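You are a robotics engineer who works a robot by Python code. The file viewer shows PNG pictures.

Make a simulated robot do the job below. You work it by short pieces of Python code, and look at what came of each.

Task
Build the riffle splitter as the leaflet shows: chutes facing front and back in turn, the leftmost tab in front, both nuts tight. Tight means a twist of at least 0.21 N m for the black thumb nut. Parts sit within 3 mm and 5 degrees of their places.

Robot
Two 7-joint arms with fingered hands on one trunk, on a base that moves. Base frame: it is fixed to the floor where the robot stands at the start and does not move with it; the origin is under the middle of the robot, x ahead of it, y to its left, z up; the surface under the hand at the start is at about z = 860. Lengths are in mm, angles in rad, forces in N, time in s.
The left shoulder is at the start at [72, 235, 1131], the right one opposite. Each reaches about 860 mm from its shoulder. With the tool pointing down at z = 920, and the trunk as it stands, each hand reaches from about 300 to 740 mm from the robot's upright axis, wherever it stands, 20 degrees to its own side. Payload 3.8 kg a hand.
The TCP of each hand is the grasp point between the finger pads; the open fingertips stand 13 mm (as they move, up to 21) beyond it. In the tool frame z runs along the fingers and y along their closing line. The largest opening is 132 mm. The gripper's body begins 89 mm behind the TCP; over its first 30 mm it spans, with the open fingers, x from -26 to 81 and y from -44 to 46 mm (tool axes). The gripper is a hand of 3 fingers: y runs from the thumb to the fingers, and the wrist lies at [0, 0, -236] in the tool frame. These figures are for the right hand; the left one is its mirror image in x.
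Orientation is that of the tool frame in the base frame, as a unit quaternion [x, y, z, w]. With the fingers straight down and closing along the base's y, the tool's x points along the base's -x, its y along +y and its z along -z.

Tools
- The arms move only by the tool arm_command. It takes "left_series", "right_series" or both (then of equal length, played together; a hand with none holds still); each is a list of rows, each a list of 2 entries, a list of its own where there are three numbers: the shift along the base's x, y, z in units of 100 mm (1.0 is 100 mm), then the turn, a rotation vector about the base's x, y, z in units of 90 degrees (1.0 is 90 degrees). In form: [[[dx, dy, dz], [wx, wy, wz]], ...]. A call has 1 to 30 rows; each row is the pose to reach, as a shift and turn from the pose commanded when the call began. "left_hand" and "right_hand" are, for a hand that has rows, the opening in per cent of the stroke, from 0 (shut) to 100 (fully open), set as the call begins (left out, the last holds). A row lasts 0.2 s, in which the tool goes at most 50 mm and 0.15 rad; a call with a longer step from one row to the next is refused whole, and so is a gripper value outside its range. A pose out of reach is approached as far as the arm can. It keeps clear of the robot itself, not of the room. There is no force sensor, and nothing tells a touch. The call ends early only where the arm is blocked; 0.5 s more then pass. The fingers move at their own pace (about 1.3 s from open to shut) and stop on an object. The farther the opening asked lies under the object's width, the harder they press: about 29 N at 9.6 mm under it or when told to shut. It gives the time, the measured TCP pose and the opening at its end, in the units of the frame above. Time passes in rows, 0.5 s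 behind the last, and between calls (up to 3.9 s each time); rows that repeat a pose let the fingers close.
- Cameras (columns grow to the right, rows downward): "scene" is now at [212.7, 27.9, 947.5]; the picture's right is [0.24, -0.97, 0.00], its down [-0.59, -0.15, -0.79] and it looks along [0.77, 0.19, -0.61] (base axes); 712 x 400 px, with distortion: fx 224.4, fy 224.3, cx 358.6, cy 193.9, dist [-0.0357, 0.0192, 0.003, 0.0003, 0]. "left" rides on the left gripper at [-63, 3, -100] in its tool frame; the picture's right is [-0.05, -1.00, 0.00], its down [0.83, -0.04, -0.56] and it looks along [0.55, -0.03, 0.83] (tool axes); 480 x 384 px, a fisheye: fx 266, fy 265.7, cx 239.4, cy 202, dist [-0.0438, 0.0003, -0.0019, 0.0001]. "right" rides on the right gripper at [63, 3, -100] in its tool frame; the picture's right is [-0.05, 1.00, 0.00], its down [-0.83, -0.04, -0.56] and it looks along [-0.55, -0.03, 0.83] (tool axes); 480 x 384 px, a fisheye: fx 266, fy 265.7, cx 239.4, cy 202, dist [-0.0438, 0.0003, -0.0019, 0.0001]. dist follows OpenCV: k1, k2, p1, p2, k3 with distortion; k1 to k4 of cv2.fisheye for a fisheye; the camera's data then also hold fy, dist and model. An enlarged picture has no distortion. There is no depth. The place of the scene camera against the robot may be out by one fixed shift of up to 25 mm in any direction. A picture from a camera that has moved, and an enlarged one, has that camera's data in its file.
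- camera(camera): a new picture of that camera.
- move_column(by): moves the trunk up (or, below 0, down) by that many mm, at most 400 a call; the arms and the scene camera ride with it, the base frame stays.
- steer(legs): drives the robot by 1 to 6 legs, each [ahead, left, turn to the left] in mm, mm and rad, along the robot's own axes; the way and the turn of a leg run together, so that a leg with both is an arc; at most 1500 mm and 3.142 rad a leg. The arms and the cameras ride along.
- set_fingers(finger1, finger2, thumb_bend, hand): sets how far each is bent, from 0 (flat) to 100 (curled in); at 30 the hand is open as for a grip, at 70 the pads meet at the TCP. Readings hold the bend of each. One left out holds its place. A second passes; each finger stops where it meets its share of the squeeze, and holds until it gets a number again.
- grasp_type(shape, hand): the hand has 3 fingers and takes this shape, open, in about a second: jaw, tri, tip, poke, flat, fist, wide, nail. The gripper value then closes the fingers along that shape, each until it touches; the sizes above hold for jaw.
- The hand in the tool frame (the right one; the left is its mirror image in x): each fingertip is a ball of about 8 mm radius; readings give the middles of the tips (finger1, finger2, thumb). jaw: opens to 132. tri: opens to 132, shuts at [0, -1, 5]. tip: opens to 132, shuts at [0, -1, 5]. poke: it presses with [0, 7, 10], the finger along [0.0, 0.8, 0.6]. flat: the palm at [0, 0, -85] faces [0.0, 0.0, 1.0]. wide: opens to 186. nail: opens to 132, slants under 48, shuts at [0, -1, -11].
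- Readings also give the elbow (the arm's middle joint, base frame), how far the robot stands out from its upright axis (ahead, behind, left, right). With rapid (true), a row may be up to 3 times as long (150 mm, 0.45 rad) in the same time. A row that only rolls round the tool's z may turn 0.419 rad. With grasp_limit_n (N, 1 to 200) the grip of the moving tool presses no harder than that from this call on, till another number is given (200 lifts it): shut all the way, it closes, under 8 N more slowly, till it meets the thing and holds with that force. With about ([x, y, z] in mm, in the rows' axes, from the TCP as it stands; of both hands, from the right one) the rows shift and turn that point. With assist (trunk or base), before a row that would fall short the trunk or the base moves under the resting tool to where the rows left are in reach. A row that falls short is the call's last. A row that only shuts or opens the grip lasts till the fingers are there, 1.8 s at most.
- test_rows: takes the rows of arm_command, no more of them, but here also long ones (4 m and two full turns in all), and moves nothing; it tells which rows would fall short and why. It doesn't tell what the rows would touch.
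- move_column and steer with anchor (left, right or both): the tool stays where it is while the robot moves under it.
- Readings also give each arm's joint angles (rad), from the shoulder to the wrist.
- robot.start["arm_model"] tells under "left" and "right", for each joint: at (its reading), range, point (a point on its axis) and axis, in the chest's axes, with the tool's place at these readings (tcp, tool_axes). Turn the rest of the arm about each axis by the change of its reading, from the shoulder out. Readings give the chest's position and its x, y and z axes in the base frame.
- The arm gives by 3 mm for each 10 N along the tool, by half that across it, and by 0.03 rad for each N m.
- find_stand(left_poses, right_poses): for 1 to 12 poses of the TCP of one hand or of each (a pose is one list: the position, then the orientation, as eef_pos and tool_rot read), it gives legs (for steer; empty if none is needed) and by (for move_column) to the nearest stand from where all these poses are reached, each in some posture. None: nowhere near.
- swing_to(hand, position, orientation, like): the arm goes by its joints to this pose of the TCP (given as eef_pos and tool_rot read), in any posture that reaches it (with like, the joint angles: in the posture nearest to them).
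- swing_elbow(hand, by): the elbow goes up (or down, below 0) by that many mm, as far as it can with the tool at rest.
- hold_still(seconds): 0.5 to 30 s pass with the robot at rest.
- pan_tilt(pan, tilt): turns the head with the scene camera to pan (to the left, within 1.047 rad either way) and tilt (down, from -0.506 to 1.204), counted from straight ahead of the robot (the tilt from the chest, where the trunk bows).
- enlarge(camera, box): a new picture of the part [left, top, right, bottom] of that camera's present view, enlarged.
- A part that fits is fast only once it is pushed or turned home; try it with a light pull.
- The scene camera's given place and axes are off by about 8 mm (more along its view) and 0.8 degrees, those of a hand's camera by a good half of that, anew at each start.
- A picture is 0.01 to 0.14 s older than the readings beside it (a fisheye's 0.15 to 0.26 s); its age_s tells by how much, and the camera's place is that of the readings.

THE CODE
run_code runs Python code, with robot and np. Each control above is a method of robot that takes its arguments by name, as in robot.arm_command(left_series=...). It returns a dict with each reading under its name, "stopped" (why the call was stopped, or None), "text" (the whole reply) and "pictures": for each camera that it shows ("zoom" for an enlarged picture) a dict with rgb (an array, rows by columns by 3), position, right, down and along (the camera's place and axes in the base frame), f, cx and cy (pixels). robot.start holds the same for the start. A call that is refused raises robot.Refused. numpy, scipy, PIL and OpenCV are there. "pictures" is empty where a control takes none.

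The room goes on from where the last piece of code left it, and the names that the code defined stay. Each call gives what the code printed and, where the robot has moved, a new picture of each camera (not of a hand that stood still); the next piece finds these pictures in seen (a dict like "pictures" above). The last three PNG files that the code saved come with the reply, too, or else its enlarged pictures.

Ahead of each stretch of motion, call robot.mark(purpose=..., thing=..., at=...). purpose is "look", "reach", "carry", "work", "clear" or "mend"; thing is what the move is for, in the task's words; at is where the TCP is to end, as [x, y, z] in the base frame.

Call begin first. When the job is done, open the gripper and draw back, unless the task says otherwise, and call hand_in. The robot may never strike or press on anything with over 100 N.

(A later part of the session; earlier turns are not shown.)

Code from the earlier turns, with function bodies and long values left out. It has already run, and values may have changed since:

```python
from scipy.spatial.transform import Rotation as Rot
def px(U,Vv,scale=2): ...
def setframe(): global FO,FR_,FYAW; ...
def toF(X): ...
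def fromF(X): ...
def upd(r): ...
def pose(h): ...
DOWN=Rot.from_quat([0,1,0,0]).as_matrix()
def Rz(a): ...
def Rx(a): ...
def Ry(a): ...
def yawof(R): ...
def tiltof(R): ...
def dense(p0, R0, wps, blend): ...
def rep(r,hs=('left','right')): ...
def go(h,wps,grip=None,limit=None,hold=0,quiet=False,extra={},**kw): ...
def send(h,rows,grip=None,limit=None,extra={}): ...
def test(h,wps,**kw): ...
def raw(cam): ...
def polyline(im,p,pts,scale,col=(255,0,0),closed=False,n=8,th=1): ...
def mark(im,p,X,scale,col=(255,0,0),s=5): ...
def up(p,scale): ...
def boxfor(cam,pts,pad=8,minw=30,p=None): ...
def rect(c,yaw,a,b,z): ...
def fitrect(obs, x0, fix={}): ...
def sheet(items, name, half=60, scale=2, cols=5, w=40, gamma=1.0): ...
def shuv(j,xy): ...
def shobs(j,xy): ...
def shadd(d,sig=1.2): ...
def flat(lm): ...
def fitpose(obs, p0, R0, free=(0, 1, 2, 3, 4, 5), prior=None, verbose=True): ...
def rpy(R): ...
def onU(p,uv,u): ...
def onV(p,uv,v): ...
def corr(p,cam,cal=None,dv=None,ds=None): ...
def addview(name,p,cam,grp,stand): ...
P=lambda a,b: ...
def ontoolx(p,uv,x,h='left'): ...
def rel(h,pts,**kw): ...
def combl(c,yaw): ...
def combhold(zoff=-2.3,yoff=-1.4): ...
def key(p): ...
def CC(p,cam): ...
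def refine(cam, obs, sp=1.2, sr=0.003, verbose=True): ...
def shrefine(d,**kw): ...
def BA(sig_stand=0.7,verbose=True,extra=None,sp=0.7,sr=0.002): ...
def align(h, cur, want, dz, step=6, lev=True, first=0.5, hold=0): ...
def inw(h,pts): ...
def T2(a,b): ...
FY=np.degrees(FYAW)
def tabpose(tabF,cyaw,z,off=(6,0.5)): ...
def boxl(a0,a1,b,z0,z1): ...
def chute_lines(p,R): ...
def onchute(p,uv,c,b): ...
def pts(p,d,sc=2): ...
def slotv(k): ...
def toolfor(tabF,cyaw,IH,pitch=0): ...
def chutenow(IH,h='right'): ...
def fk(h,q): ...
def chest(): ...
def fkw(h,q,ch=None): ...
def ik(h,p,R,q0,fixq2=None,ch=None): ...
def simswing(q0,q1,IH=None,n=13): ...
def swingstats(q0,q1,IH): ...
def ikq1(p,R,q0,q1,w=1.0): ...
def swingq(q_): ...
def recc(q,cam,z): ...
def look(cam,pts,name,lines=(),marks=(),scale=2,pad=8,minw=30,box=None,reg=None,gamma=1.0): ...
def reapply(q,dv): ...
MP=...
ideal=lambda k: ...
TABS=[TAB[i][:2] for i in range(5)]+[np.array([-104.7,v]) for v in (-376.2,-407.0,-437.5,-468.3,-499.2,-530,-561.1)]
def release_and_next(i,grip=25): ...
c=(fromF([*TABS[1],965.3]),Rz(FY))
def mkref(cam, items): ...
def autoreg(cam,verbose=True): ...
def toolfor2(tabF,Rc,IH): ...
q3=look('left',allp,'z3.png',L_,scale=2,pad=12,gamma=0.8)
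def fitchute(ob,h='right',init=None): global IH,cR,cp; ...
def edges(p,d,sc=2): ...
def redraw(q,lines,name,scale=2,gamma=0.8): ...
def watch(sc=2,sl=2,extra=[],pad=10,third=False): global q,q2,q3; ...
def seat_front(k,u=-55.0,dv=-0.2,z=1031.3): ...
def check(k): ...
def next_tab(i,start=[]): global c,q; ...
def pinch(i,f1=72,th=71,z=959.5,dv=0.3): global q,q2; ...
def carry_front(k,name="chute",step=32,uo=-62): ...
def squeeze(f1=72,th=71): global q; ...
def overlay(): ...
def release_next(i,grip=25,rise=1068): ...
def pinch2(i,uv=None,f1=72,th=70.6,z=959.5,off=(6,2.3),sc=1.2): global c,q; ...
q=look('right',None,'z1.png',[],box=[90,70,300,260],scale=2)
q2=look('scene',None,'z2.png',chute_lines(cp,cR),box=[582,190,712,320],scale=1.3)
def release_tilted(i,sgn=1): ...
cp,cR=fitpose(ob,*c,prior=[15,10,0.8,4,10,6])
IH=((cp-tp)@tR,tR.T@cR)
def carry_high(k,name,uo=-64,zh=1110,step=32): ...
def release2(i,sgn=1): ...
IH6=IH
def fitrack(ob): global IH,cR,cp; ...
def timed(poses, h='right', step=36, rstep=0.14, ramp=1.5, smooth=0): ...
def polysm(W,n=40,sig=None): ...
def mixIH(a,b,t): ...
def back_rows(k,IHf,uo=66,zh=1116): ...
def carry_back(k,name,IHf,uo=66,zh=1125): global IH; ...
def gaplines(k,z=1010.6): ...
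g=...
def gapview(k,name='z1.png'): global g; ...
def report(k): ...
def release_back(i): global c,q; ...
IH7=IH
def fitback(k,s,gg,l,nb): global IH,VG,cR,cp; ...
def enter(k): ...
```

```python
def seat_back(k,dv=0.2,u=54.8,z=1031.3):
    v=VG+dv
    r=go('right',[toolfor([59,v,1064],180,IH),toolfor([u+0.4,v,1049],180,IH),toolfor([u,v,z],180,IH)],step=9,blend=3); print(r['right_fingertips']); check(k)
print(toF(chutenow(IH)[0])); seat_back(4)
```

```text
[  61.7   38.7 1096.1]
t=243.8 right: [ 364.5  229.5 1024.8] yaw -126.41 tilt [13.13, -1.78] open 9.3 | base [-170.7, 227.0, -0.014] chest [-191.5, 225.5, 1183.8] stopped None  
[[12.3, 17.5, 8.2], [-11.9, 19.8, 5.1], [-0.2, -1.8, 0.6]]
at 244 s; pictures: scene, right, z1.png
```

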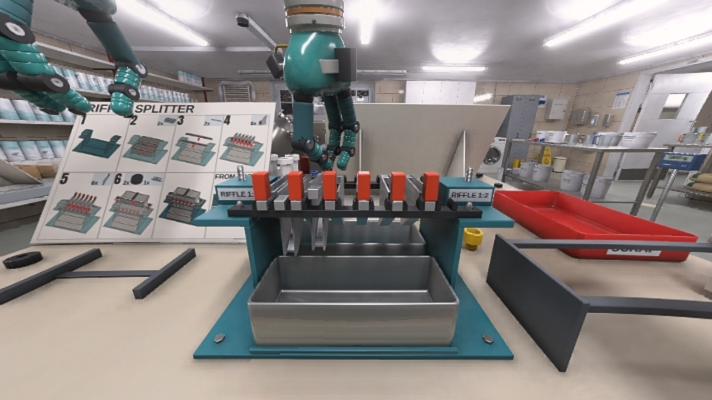

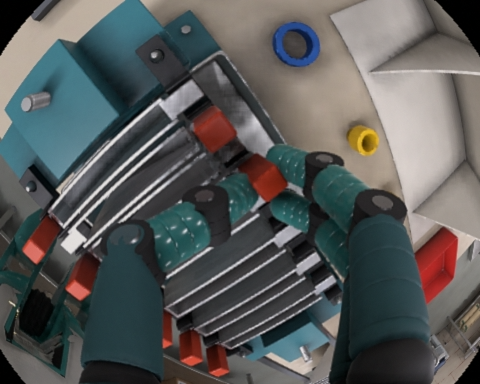

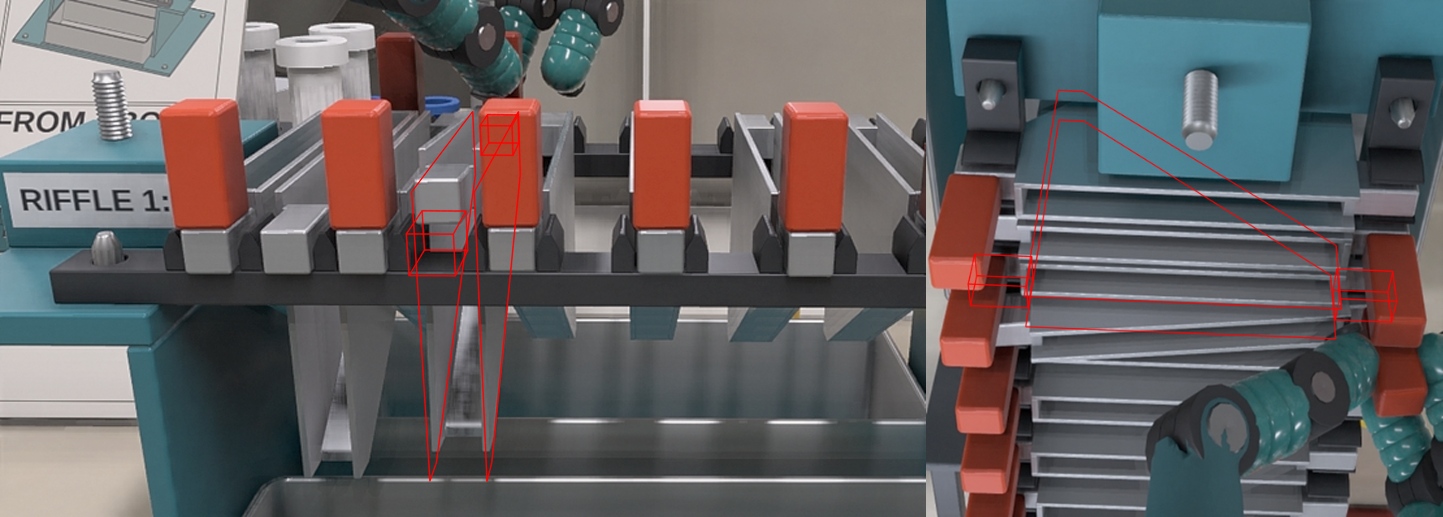

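```python
g=look('scene',[fromF([-58,slotv(4)+s,z]) for s in (-20,20) for z in (985,1030)],'z1.png',[],scale=2,pad=4,gamma=0.7)
watch()
```

```text
at 244 s; pictures: z1.png, z2.png, z3.png
```

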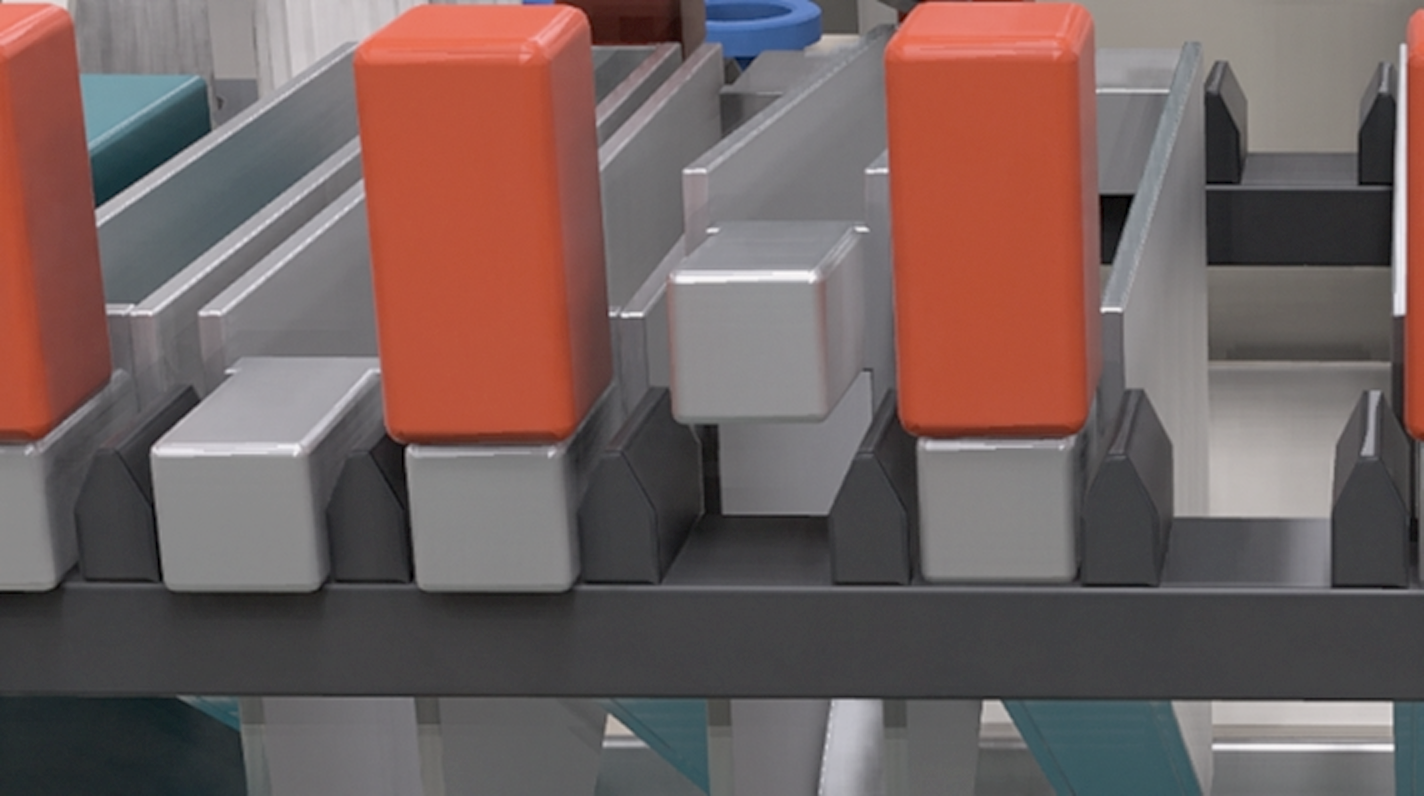

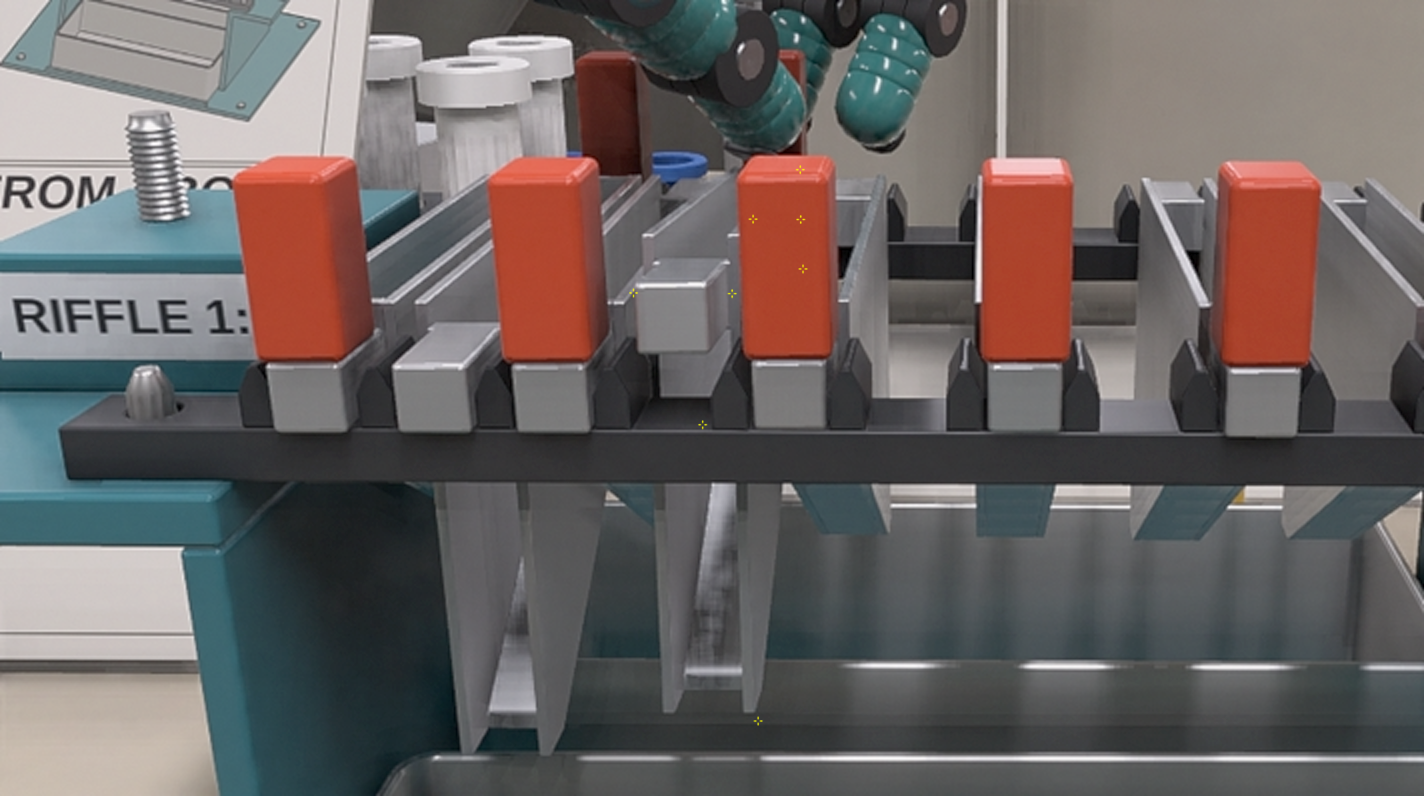

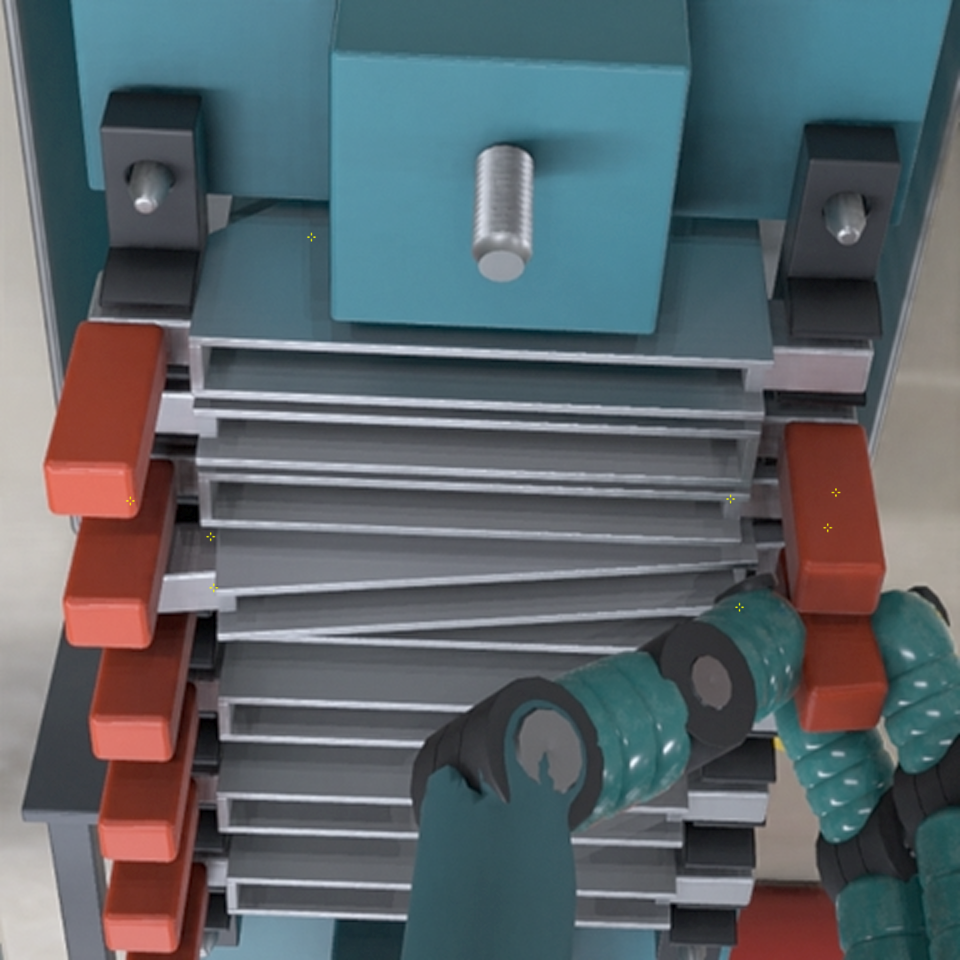

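```python
fitchute(pts(q2,{'flTR':(637,289),'flTL':(707,289),'flBR':(639,352),'flBL':(711,352),'pfR':(643,237),'dR':(663,713),'dL':(757,712)})+pts(g,{'pfR':(683,171),'flBR':(674,422),'flBL':(828,421)})+pts(q3,{'pfR':(216,597),'pfL':(218,640),'pnR':(755,560)})); report(4)
print({k:toF(cp+cR@np.array(MP[k])) for k in ('nlBL','flBL','pnL')})
```

```text
res [-0.5 -0.1 -0.2 -0.6  0.2  0.2  0.3 -0.1 -0.6 -0.2  0.4  0.2  0.3  0.4 -0.4 -0.1  0.1  0.   0.3 -0.2  1.1 -0.1 -0.2 -0.  -0.6  0.2]
tab [  58.7   41.  1032.2] rpy [0.11, -4.86, -178.91] in hand [ 7.9 12.  -4.2]
slot 40.6 {'deep': [-47.8, 38.8, 944.9], 'far top': [-41.3, 39.1, 1019.7], 'near': [44.3, 40.6, 992.0]}
{'nlBL': array([ 61.1,  36. , 996.9]), 'flBL': array([ -58.5,   33.7, 1007.1]), 'pnL': array([  46.1,   33.6, 1012.3])}
at 244 s; pictures: none, as the robot has not moved
```

```python
robot.mark(purpose="carry", thing="chute 8 (tab at the back)", at=[float(x) for x in fromF([55,slotv(4),1025])])
r=go('right',[toolfor([55.3,40.4,1031.5],180.3,IH)],step=6,rstep=0.035); print(r['right_fingertips']); check(4)
```

```text
t=244.8 right: [ 362.8  229.8 1023.7] yaw -127.18 tilt [17.71, -2.33] open 9.3 | base [-170.6, 227.0, -0.014] chest [-191.3, 225.6, 1183.8] stopped None  
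[[12.5, 19.5, 8.4], [-11.9, 19.8, 5.1], [0.4, -0.4, -0.4]]
at 245 s; pictures: scene, right, z1.png
```

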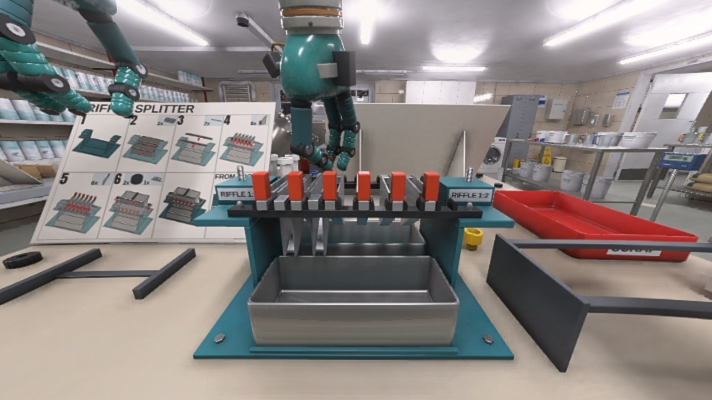

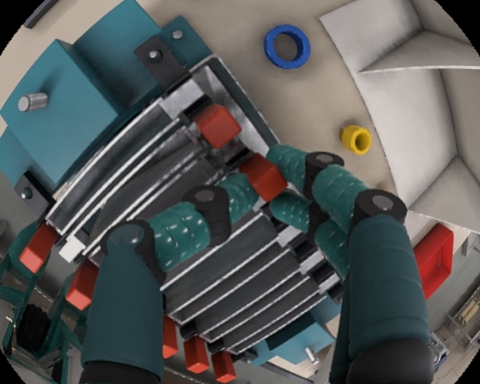

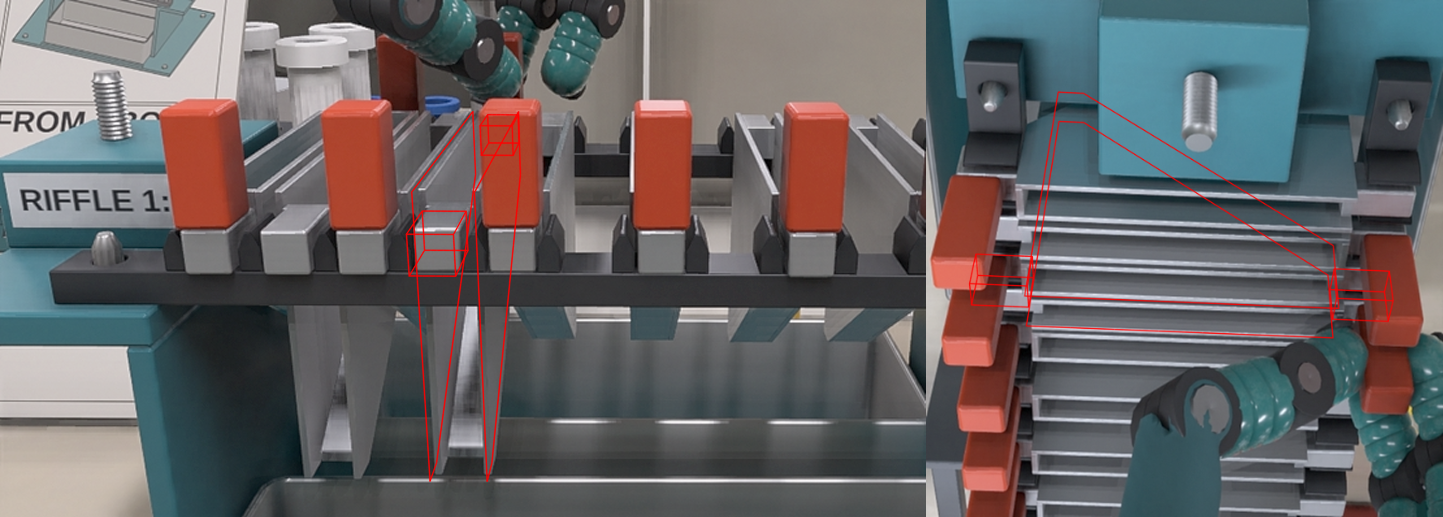

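```python
def release_back(i):
    global c,q
    tp,tR=pose('right'); robot.mark(purpose="clear", thing="chute", at=[float(tp[0]),float(tp[1]),1068])
    r=upd(robot.set_fingers(finger1=59,hand='right')); print(r['right_fingertips'])
    steep=np.linalg.norm(tiltof(pose('right')[1]))>14
    if steep or i is None: rel('right',[(-2,0,4),(-2.5,0,26)],step=18,blend=2)
    tp,tR=pose('right'); f=toF(tp); y0=yawof(tR); tiltv=Rot.from_matrix(tR@(Rz(y0)@DOWN).T).as_rotvec()
    if i is None: return
    p,R=tabpose(TABS[i],0,983,off=(6,0)); e=toF(p); dy=(yawof(R)-y0)%360
    pg,_=tabpose(TABS[i],0,961); robot.mark(purpose="reach", thing="next chute", at=[float(x) for x in pg])
    W=[[f[0],f[1],f[2],0,1]]+([] if steep else [[f[0]-2,f[1],f[2]+12,0,1]])+[[f[0]-2,f[1],1060,0,1],[f[0]-8,f[1]-25,1078,0.12*dy,0.7],[-45,min(-185,f[1]-140),1076,0.52*dy,0],[e[0],e[1]+12,1040,0.93*dy,0],[e[0],e[1],1003,dy,0],[e[0],e[1],e[2],dy,0]]
    D=polysm(W); rows=timed([(fromF(d[:3]),Rot.from_rotvec(tiltv*d[4]).as_matrix()@Rz(y0+d[3])@DOWN) for d in D],step=42,rstep=0.147,ramp=1.5)
    if not steep: rows=[[(np.array(rows[0][0])*0.3).tolist(),[0,0,0]]]+rows
    r=send('right',rows,grip=19); rep(r,('right',))
    c=(fromF([*TABS[i],965.3]),Rz(FY)); q=look('right',None,'z2.png',chute_lines(*c)[:1],box=[190,110,290,200],scale=1.2)
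release_back(8); check(4)
```

```text
[[12.1, 23.6, 8.1], [-11.9, 19.8, 5.1], [0.2, -7.2, 4.2]]
t=247.0 right: [ 357.2  229.6 1048.1] yaw -127.34 tilt [17.89, -2.5] open 20.5 | base [-170.7, 227.0, -0.014] chest [-191.3, 225.4, 1183.8] stopped None  
F [  38.4   39.8 1048.1]
t=252.5 right: [ 173.3 -259.1  982.8] yaw 56.21 tilt [0.16, -0.3] open 25.2 | base [-170.6, 227.0, -0.014] chest [-189.9, 226.4, 1183.3] stopped None
at 253 s; pictures: scene, right, z2.png, z1.png
```

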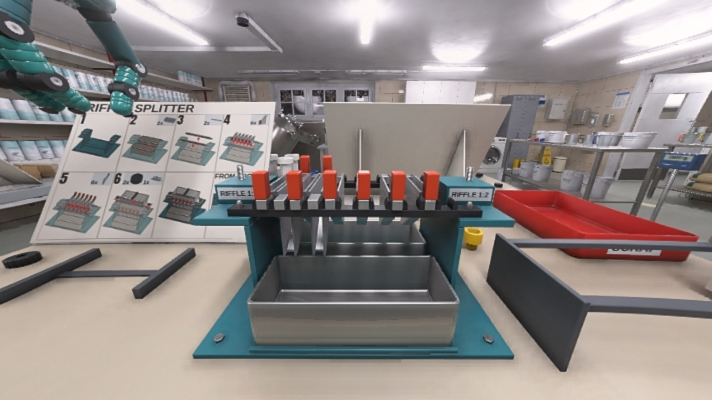

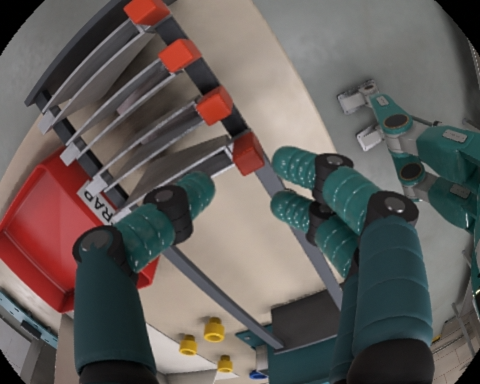

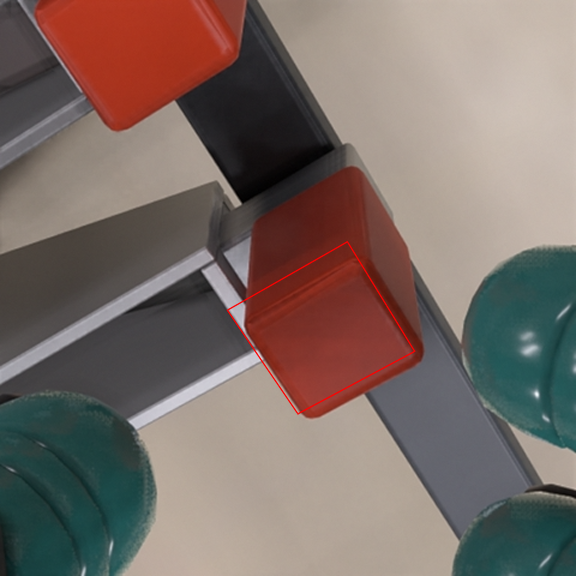

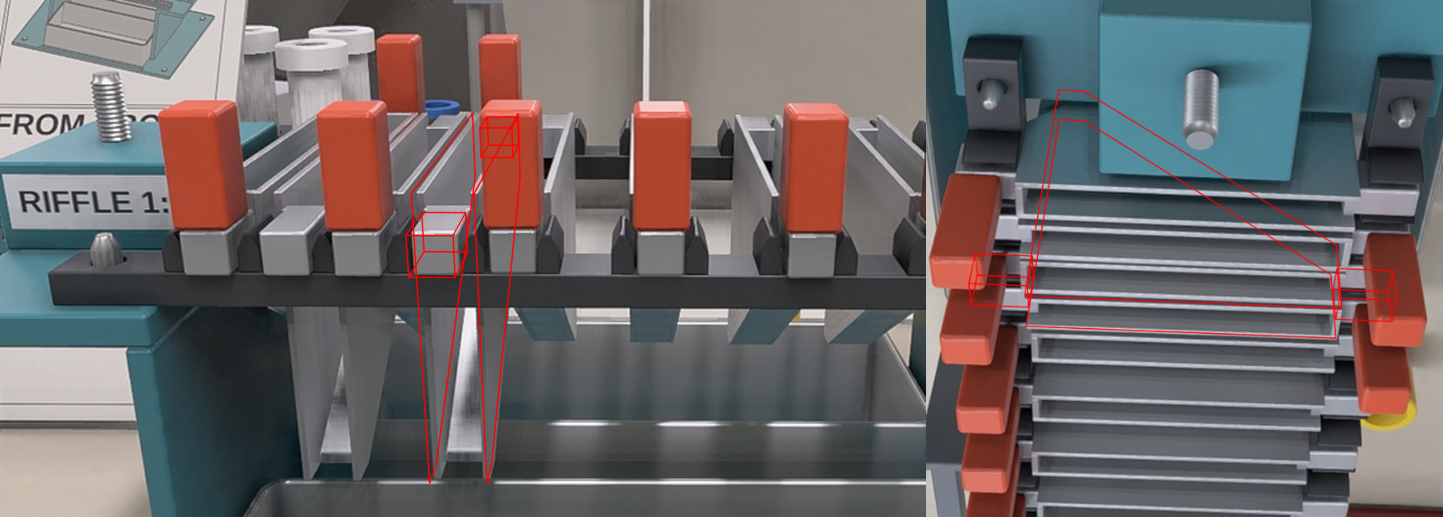

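```python
r=pinch2(8,(334,339),th=71,z=961.0,off=(6,0))
```

```text
tab seen at [-105.2 -467. ] listed [-104.7 -468.3]
t=253.4 right: [ 169.8 -256.5  961.3] yaw 56.10 tilt [0.2, 0.36] open 25.2 | base [-170.6, 227.0, -0.014] chest [-189.8, 226.4, 1183.3] stopped None  
t=254.7 right: [ 169.6 -256.7  961.4] yaw 56.10 tilt [0.2, 0.36] open 9.4 | base [-170.6, 227.0, -0.014] chest [-189.8, 226.4, 1183.3] stopped None  
[[11.7, 17.3, 7.3], [-11.9, 19.8, 5.1], [0.0, -4.7, 2.7]] [65.0, 62.0, 72.0] tips apart 25.3
at 255 s; pictures: scene, right, z1.png
```

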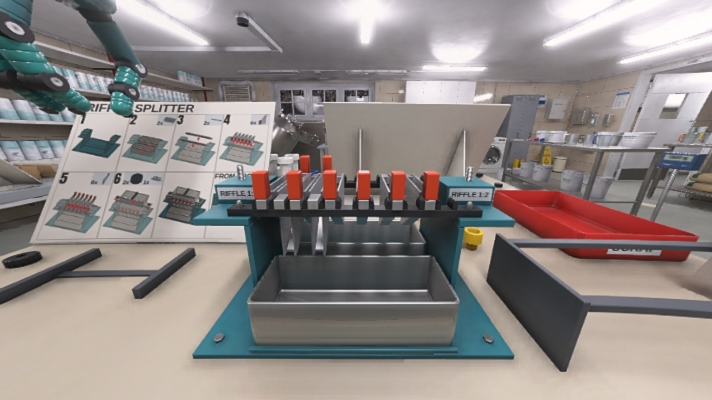

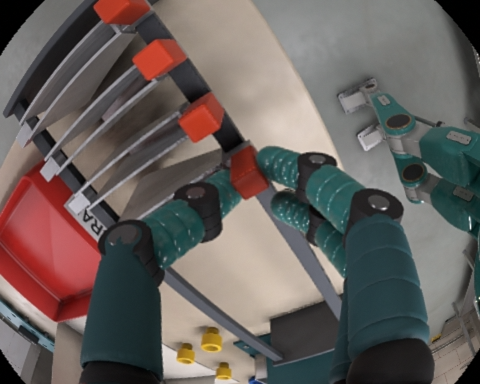

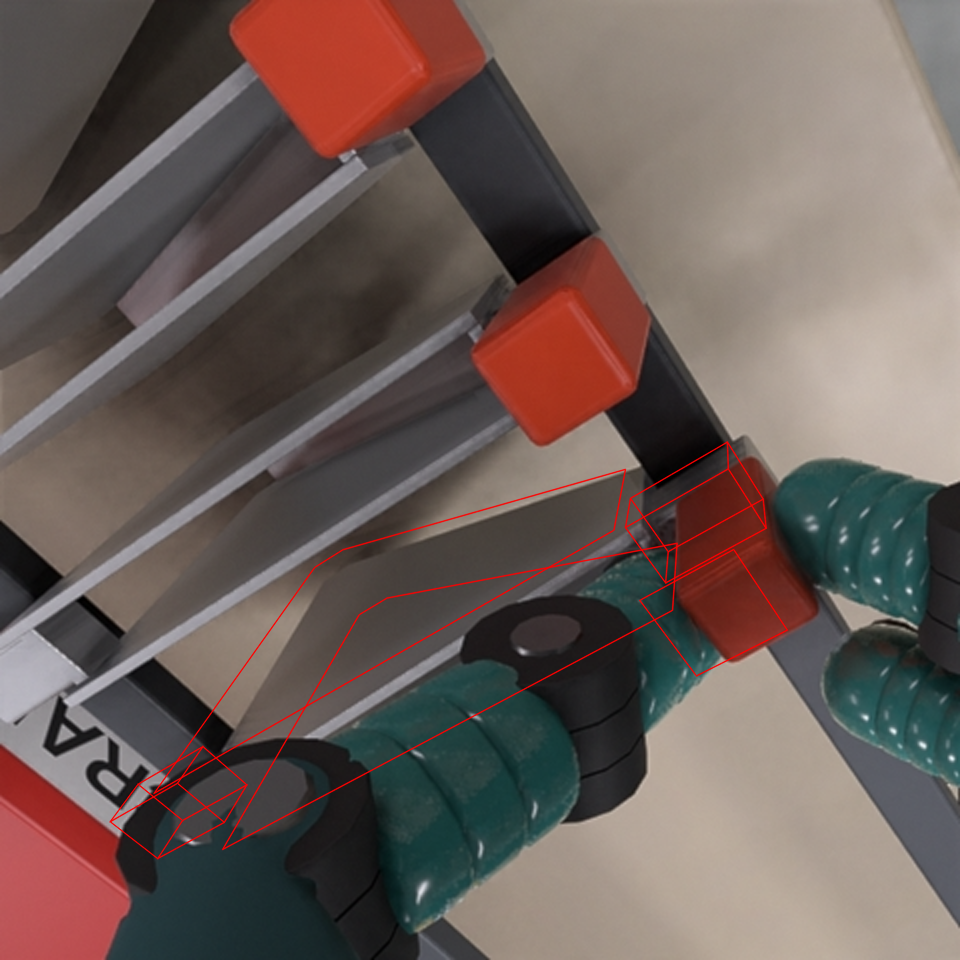

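```python
fitrack(pts(q,{'tNR':(776,522),'tNL':(823,613),'tFL':(730,665),'tFR':(676,581),'pbR':(642,467),'dnR':(350,563),'dR':(318,582)}))
carry_back(6,"chute 9 (tab at the back)",mixIH(IH7,IH6,0.6),uo=66,zh=1120); gapview(6)
```

```text
res [-0.6 -0.6  0.2  0.1  0.5  0.2 -0.2 -0.1  0.3  0.5 -0.1 -0.4  0.   0.2 -0.3  0.1  0.   0.3 -0.4  0.1]
tab [-109.9 -466.8  965.3] rpy [1.0, -2.28, 0.32] in hand [ 7.5  3.1 -4. ]
t=260.5 right: [ 372.   195.7 1113.1] yaw -126.30 tilt [12.28, -1.31] open 9.2 | base [-170.6, 227.0, -0.014] chest [-188.8, 224.6, 1182.7] stopped None  
27 [[11.7, 16.7, 6.5], [-11.9, 19.8, 5.1], [0.2, -2.5, 0.7]] [2.325, 0.569, -1.998, 1.262, 2.211, -1.211, 1.543]
at 260 s; pictures: scene, right, z2.png, z3.png, z1.png
```

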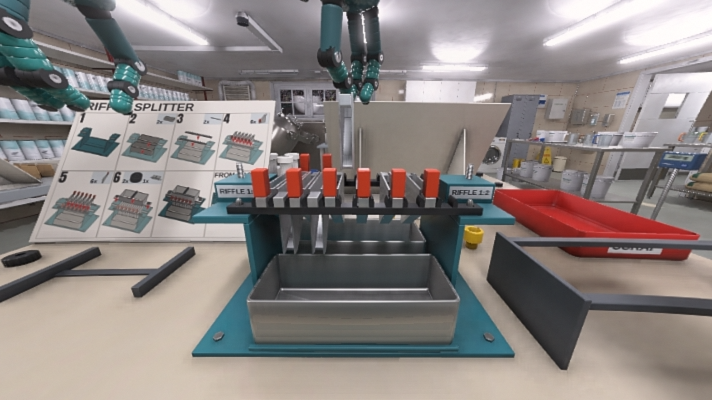

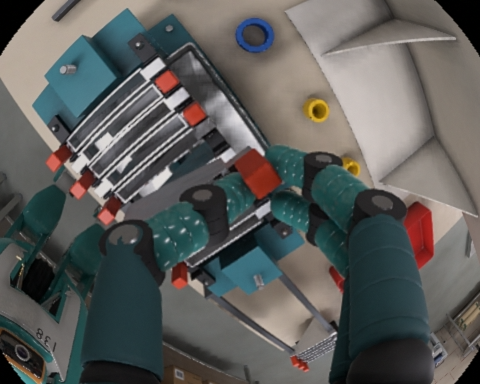

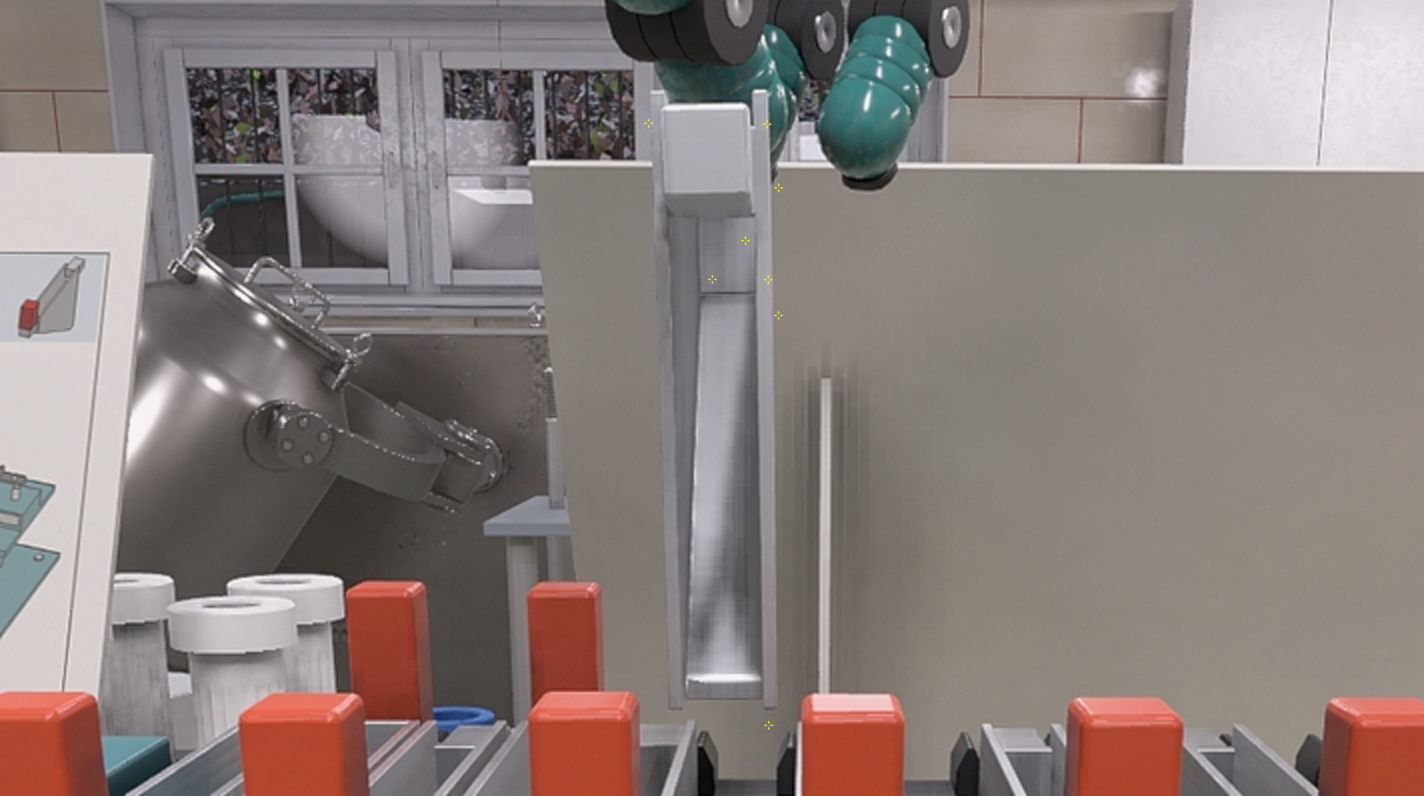

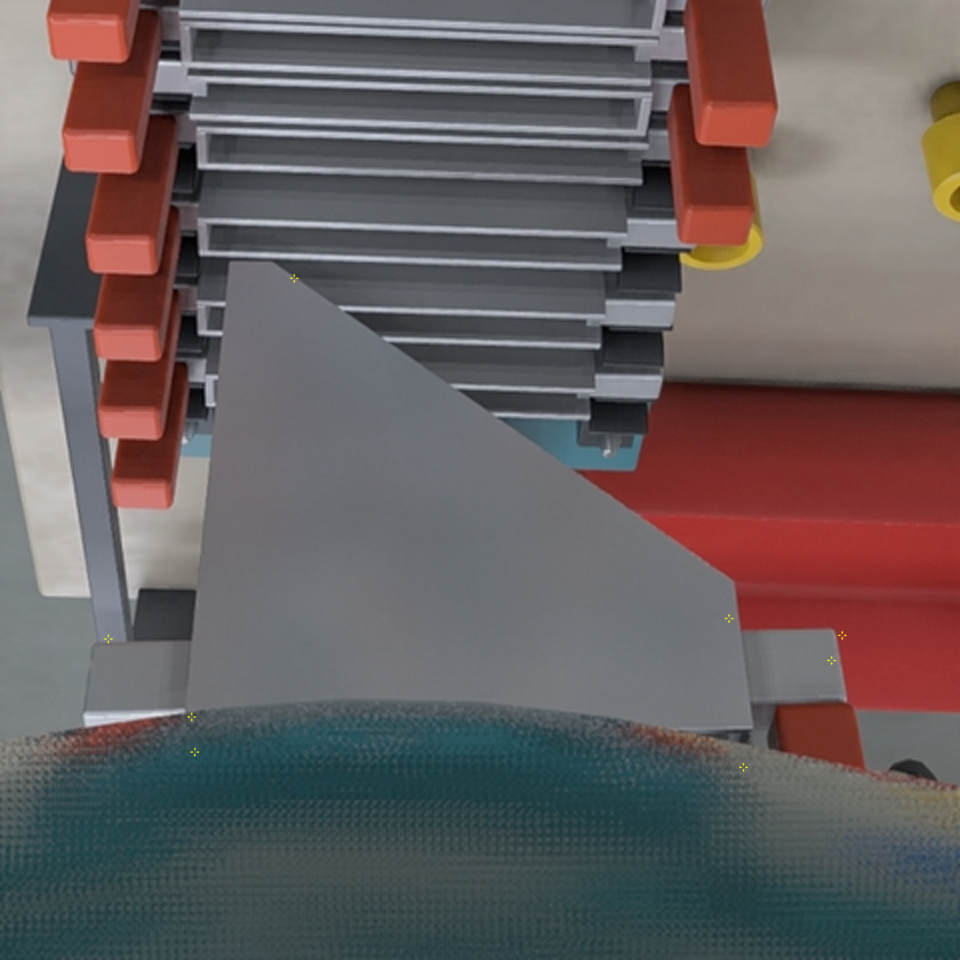

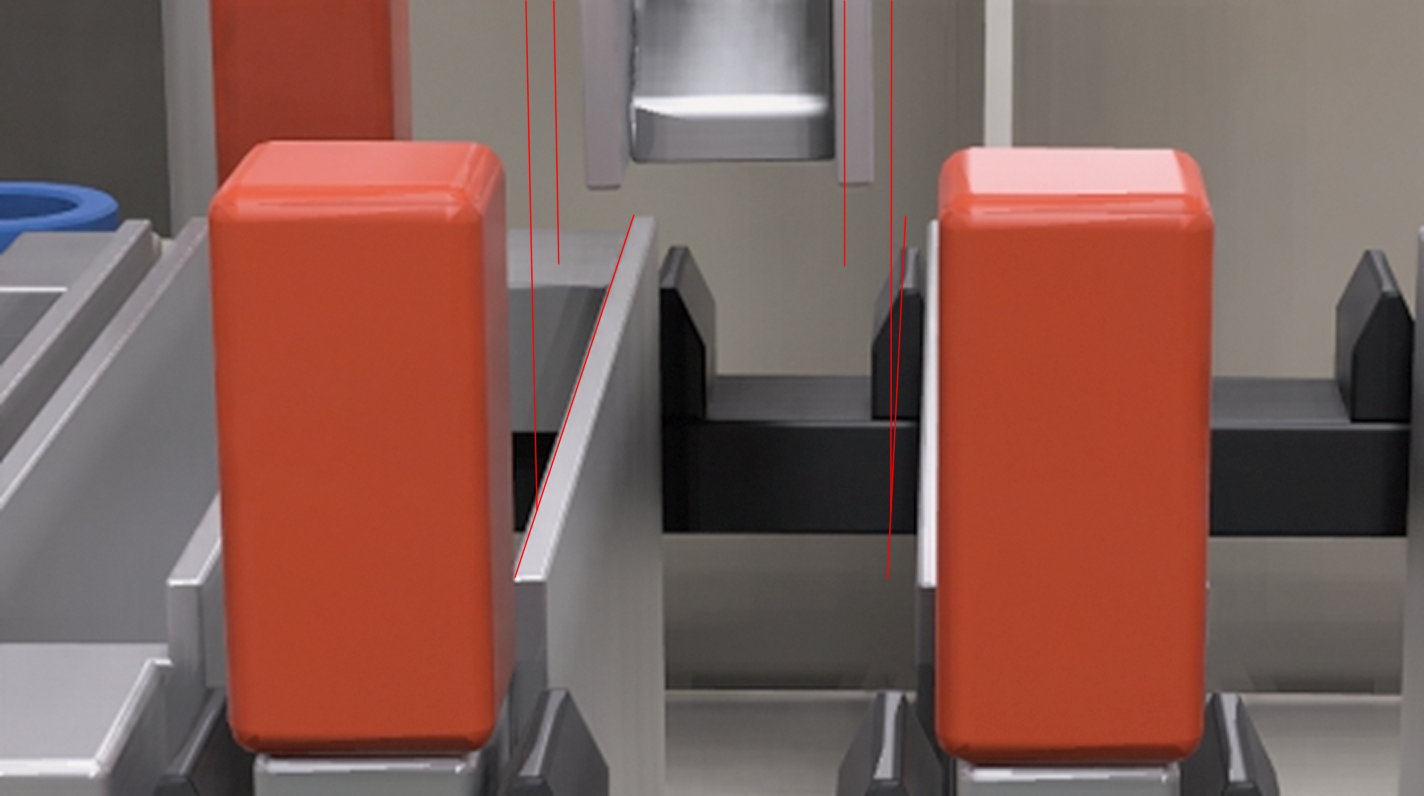

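```python
MP.update(iTR=(12.5,-5.6,-21),iBR=(12.5,-5.6,-40),iTL=(12.5,5.6,-21),iBL=(12.5,5.6,-40))
def fitback(k,s,gg,l,nb,extra=[]):
    global IH,cp,cR,VG
    ob=pts(q2,s)+pts(g,gg)+pts(q3,l)+extra; fitchute(ob)
    dv=np.mean([onU(g,px(*u,2),toF(cp+cR@np.array(MP[n]))[0])[1]-toF(cp+cR@np.array(MP[n]))[1] for n,u in gg.items()])
    cp=cp+FR_@[0,dv,0]; tp,tR=pose('right'); IH=((cp-tp)@tR,tR.T@cR); report(k)
    e=[onU(g,px(*u,2),-44)[1]-(slotv(kk)+sg*7.1) for kk,sg,u in nb]; VG=slotv(k)+np.mean(e); print('dv',round(dv,2),'neighbours off',np.round(e,2),'gap middle',round(VG,2))
fitback(6,{'flTR':(660,103),'flTL':(747,103),'flBR':(663,193),'flBL':(750,192),'pfR':(651,91),'pfL':(768,90),'dR':(670,710),'dL':(777,708)},{'dR':(586,188),'dL':(874,184)},
 {'dR':(230,262),'dnR':(273,262),'pbR':(734,580),'pnR':(753,728),'flBR':(92,642),'flTR':(84,713),'nlBR':(836,628)},[(5,-1,(546,580)),(7,1,(917,586))],edges(q2,[(('iTR','iBR'),[(698,240),(699,285)])]))
```

```text
res [-0.1  0.2  0.  -0.1  0.1  0.3  0.2  0.1 -0.5  0.  -0.4 -0.2  0.3  0.2  0.5  0.   0.5  0.3  0.5  0.2  0.2 -0.2  0.2  0.2 -0.1 -0.1 -0.4  0.  -0.8  0.1 -0.9
 -0.1 -0.1 -0.  -0.1 -0. ]
tab [  67.7   10.5 1119.3] rpy [1.08, -2.29, -179.26] in hand [ 9.1  9.1 -3.6]
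slot 8.6 {'deep': [-34.8, 7.4, 1027.3], 'far top': [-31.7, 8.9, 1102.2], 'near': [55.1, 9.6, 1078.4]}
dv 0.04 neighbours off [-1.5 -1.4] gap middle 7.09
at 260 s; pictures: none, as the robot has not moved
```

```python
enter(6)
```

```text
t=262.0 right: [ 367.7  192.9 1089.2] yaw -127.33 tilt [14.53, -0.67] open 9.2 | base [-170.6, 227.0, -0.014] chest [-190.9, 226.5, 1182.4] stopped None  
[[11.7, 16.7, 6.5], [-11.9, 19.8, 5.1], [0.2, -2.5, 0.7]]
at 262 s; pictures: scene, right, z1.png
```

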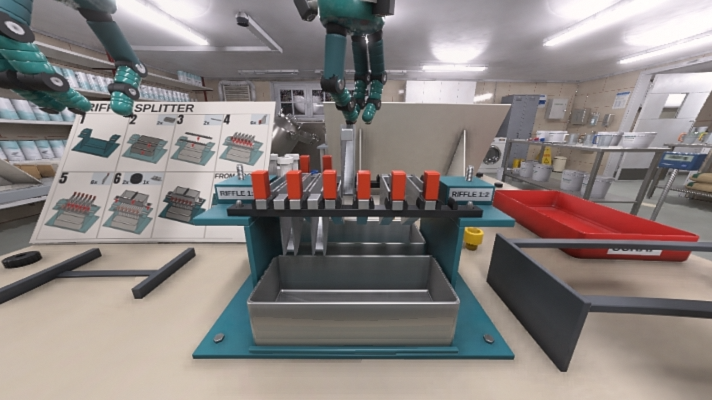

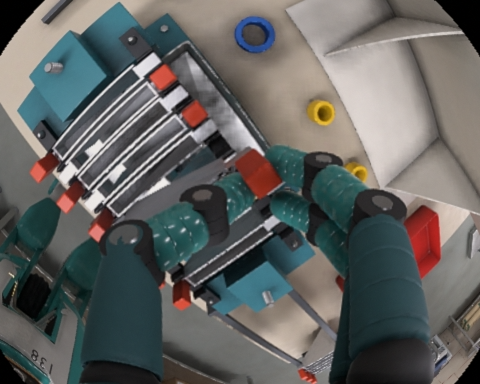

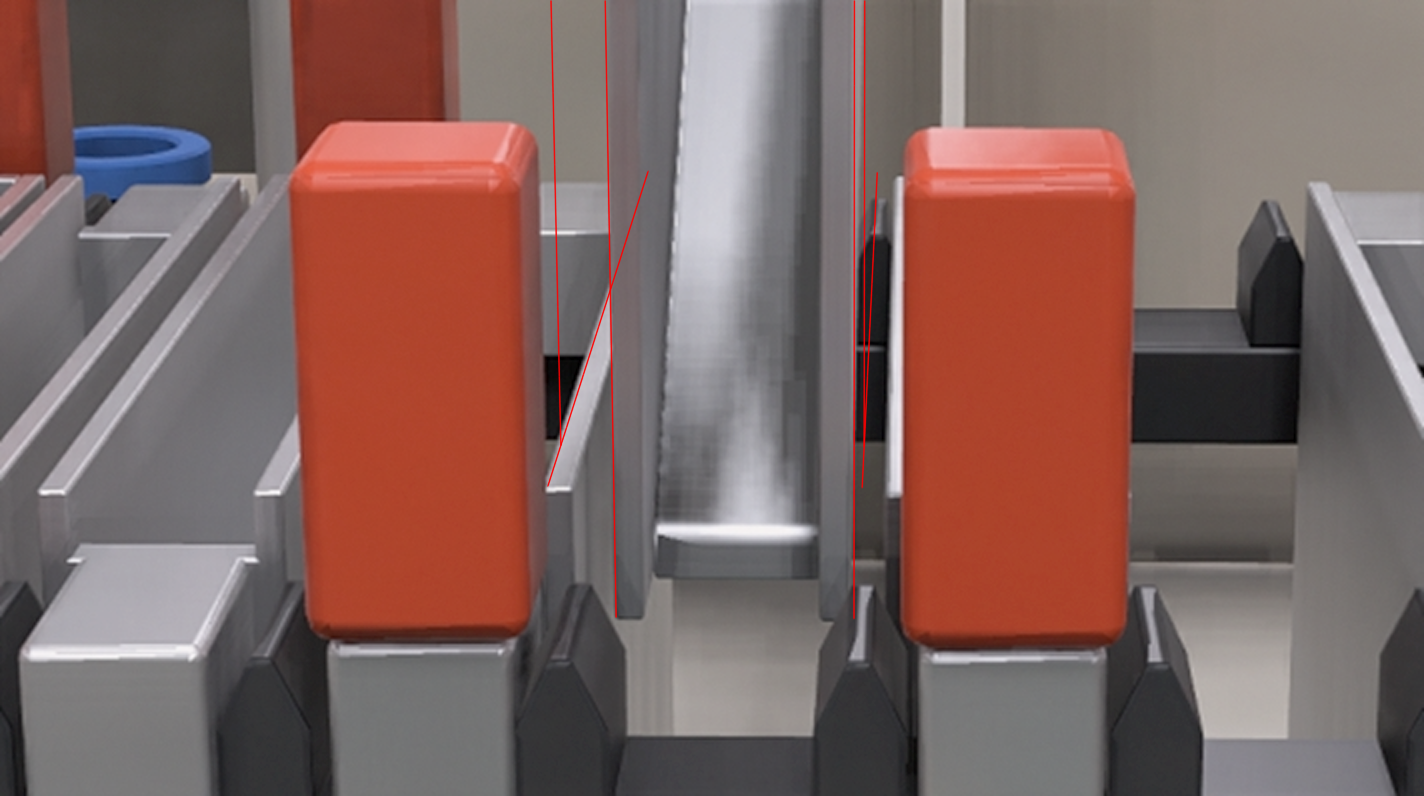

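```python
def sideview(k):
    global q3
    autoreg('left',False); cn=chutenow(IH); L_=chute_lines(*cn); print('predicted tab',toF(cn[0]),rpy(FR_.T@cn[1]))
    q3=look('left',np.vstack(L_),'z3.png',L_,scale=2,pad=10,gamma=0.8)
sideview(6)
```

```text
predicted tab [  63.5    7.1 1095.9] [-0.0, -0.05, 179.85]
at 262 s; pictures: z3.png
```

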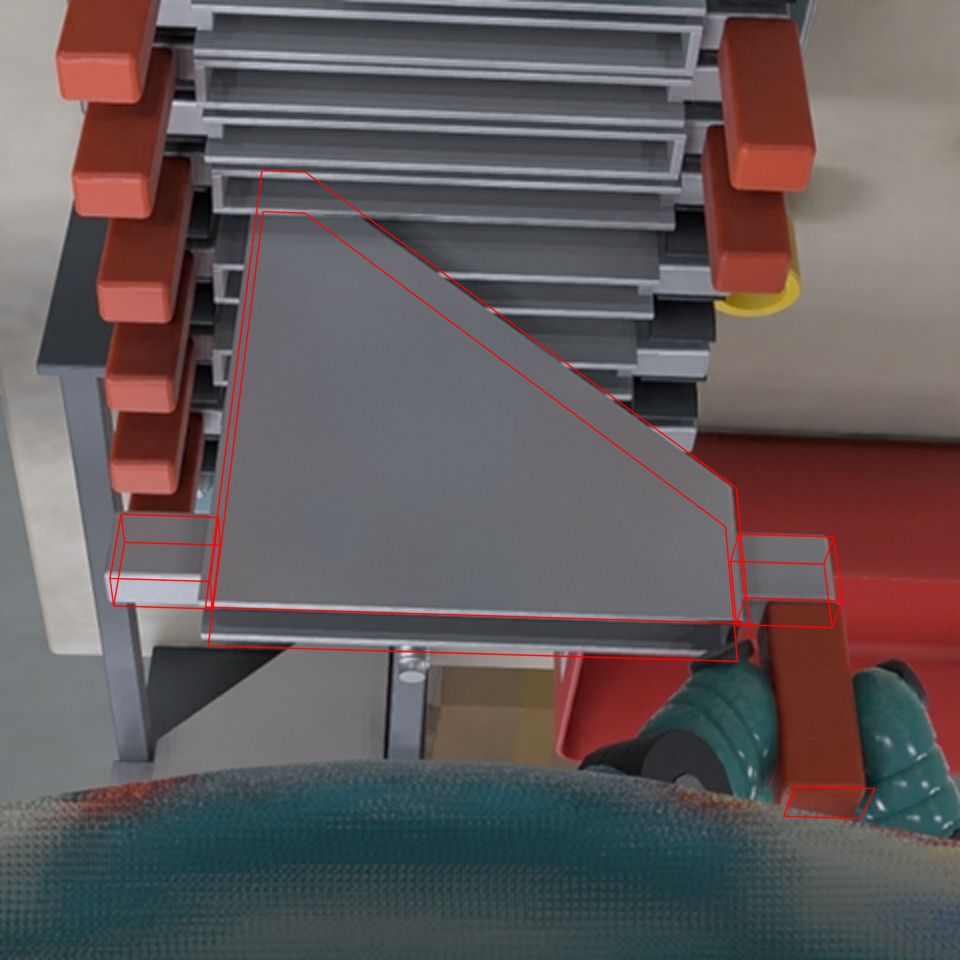

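```python
def seat_back(k,dv=0.0,u=56.0,z=1031.3):
    v=VG+dv
    r=go('right',[toolfor([60.5,v,1064],180,IH),toolfor([u+0.8,v,1048],180,IH),toolfor([u,v,z],180,IH)],step=9,blend=3); print(r['right_fingertips']); check(k)
seat_back(6,u=56.3)
```

```text
t=264.0 right: [ 359.8  193.7 1025.2] yaw -127.18 tilt [14.64, -0.6] open 9.2 | base [-170.6, 227.0, -0.014] chest [-191.1, 226.6, 1182.4] stopped None  
[[11.7, 16.7, 6.5], [-11.9, 19.8, 5.1], [0.2, -2.5, 0.7]]
at 264 s; pictures: scene, right, z1.png
```

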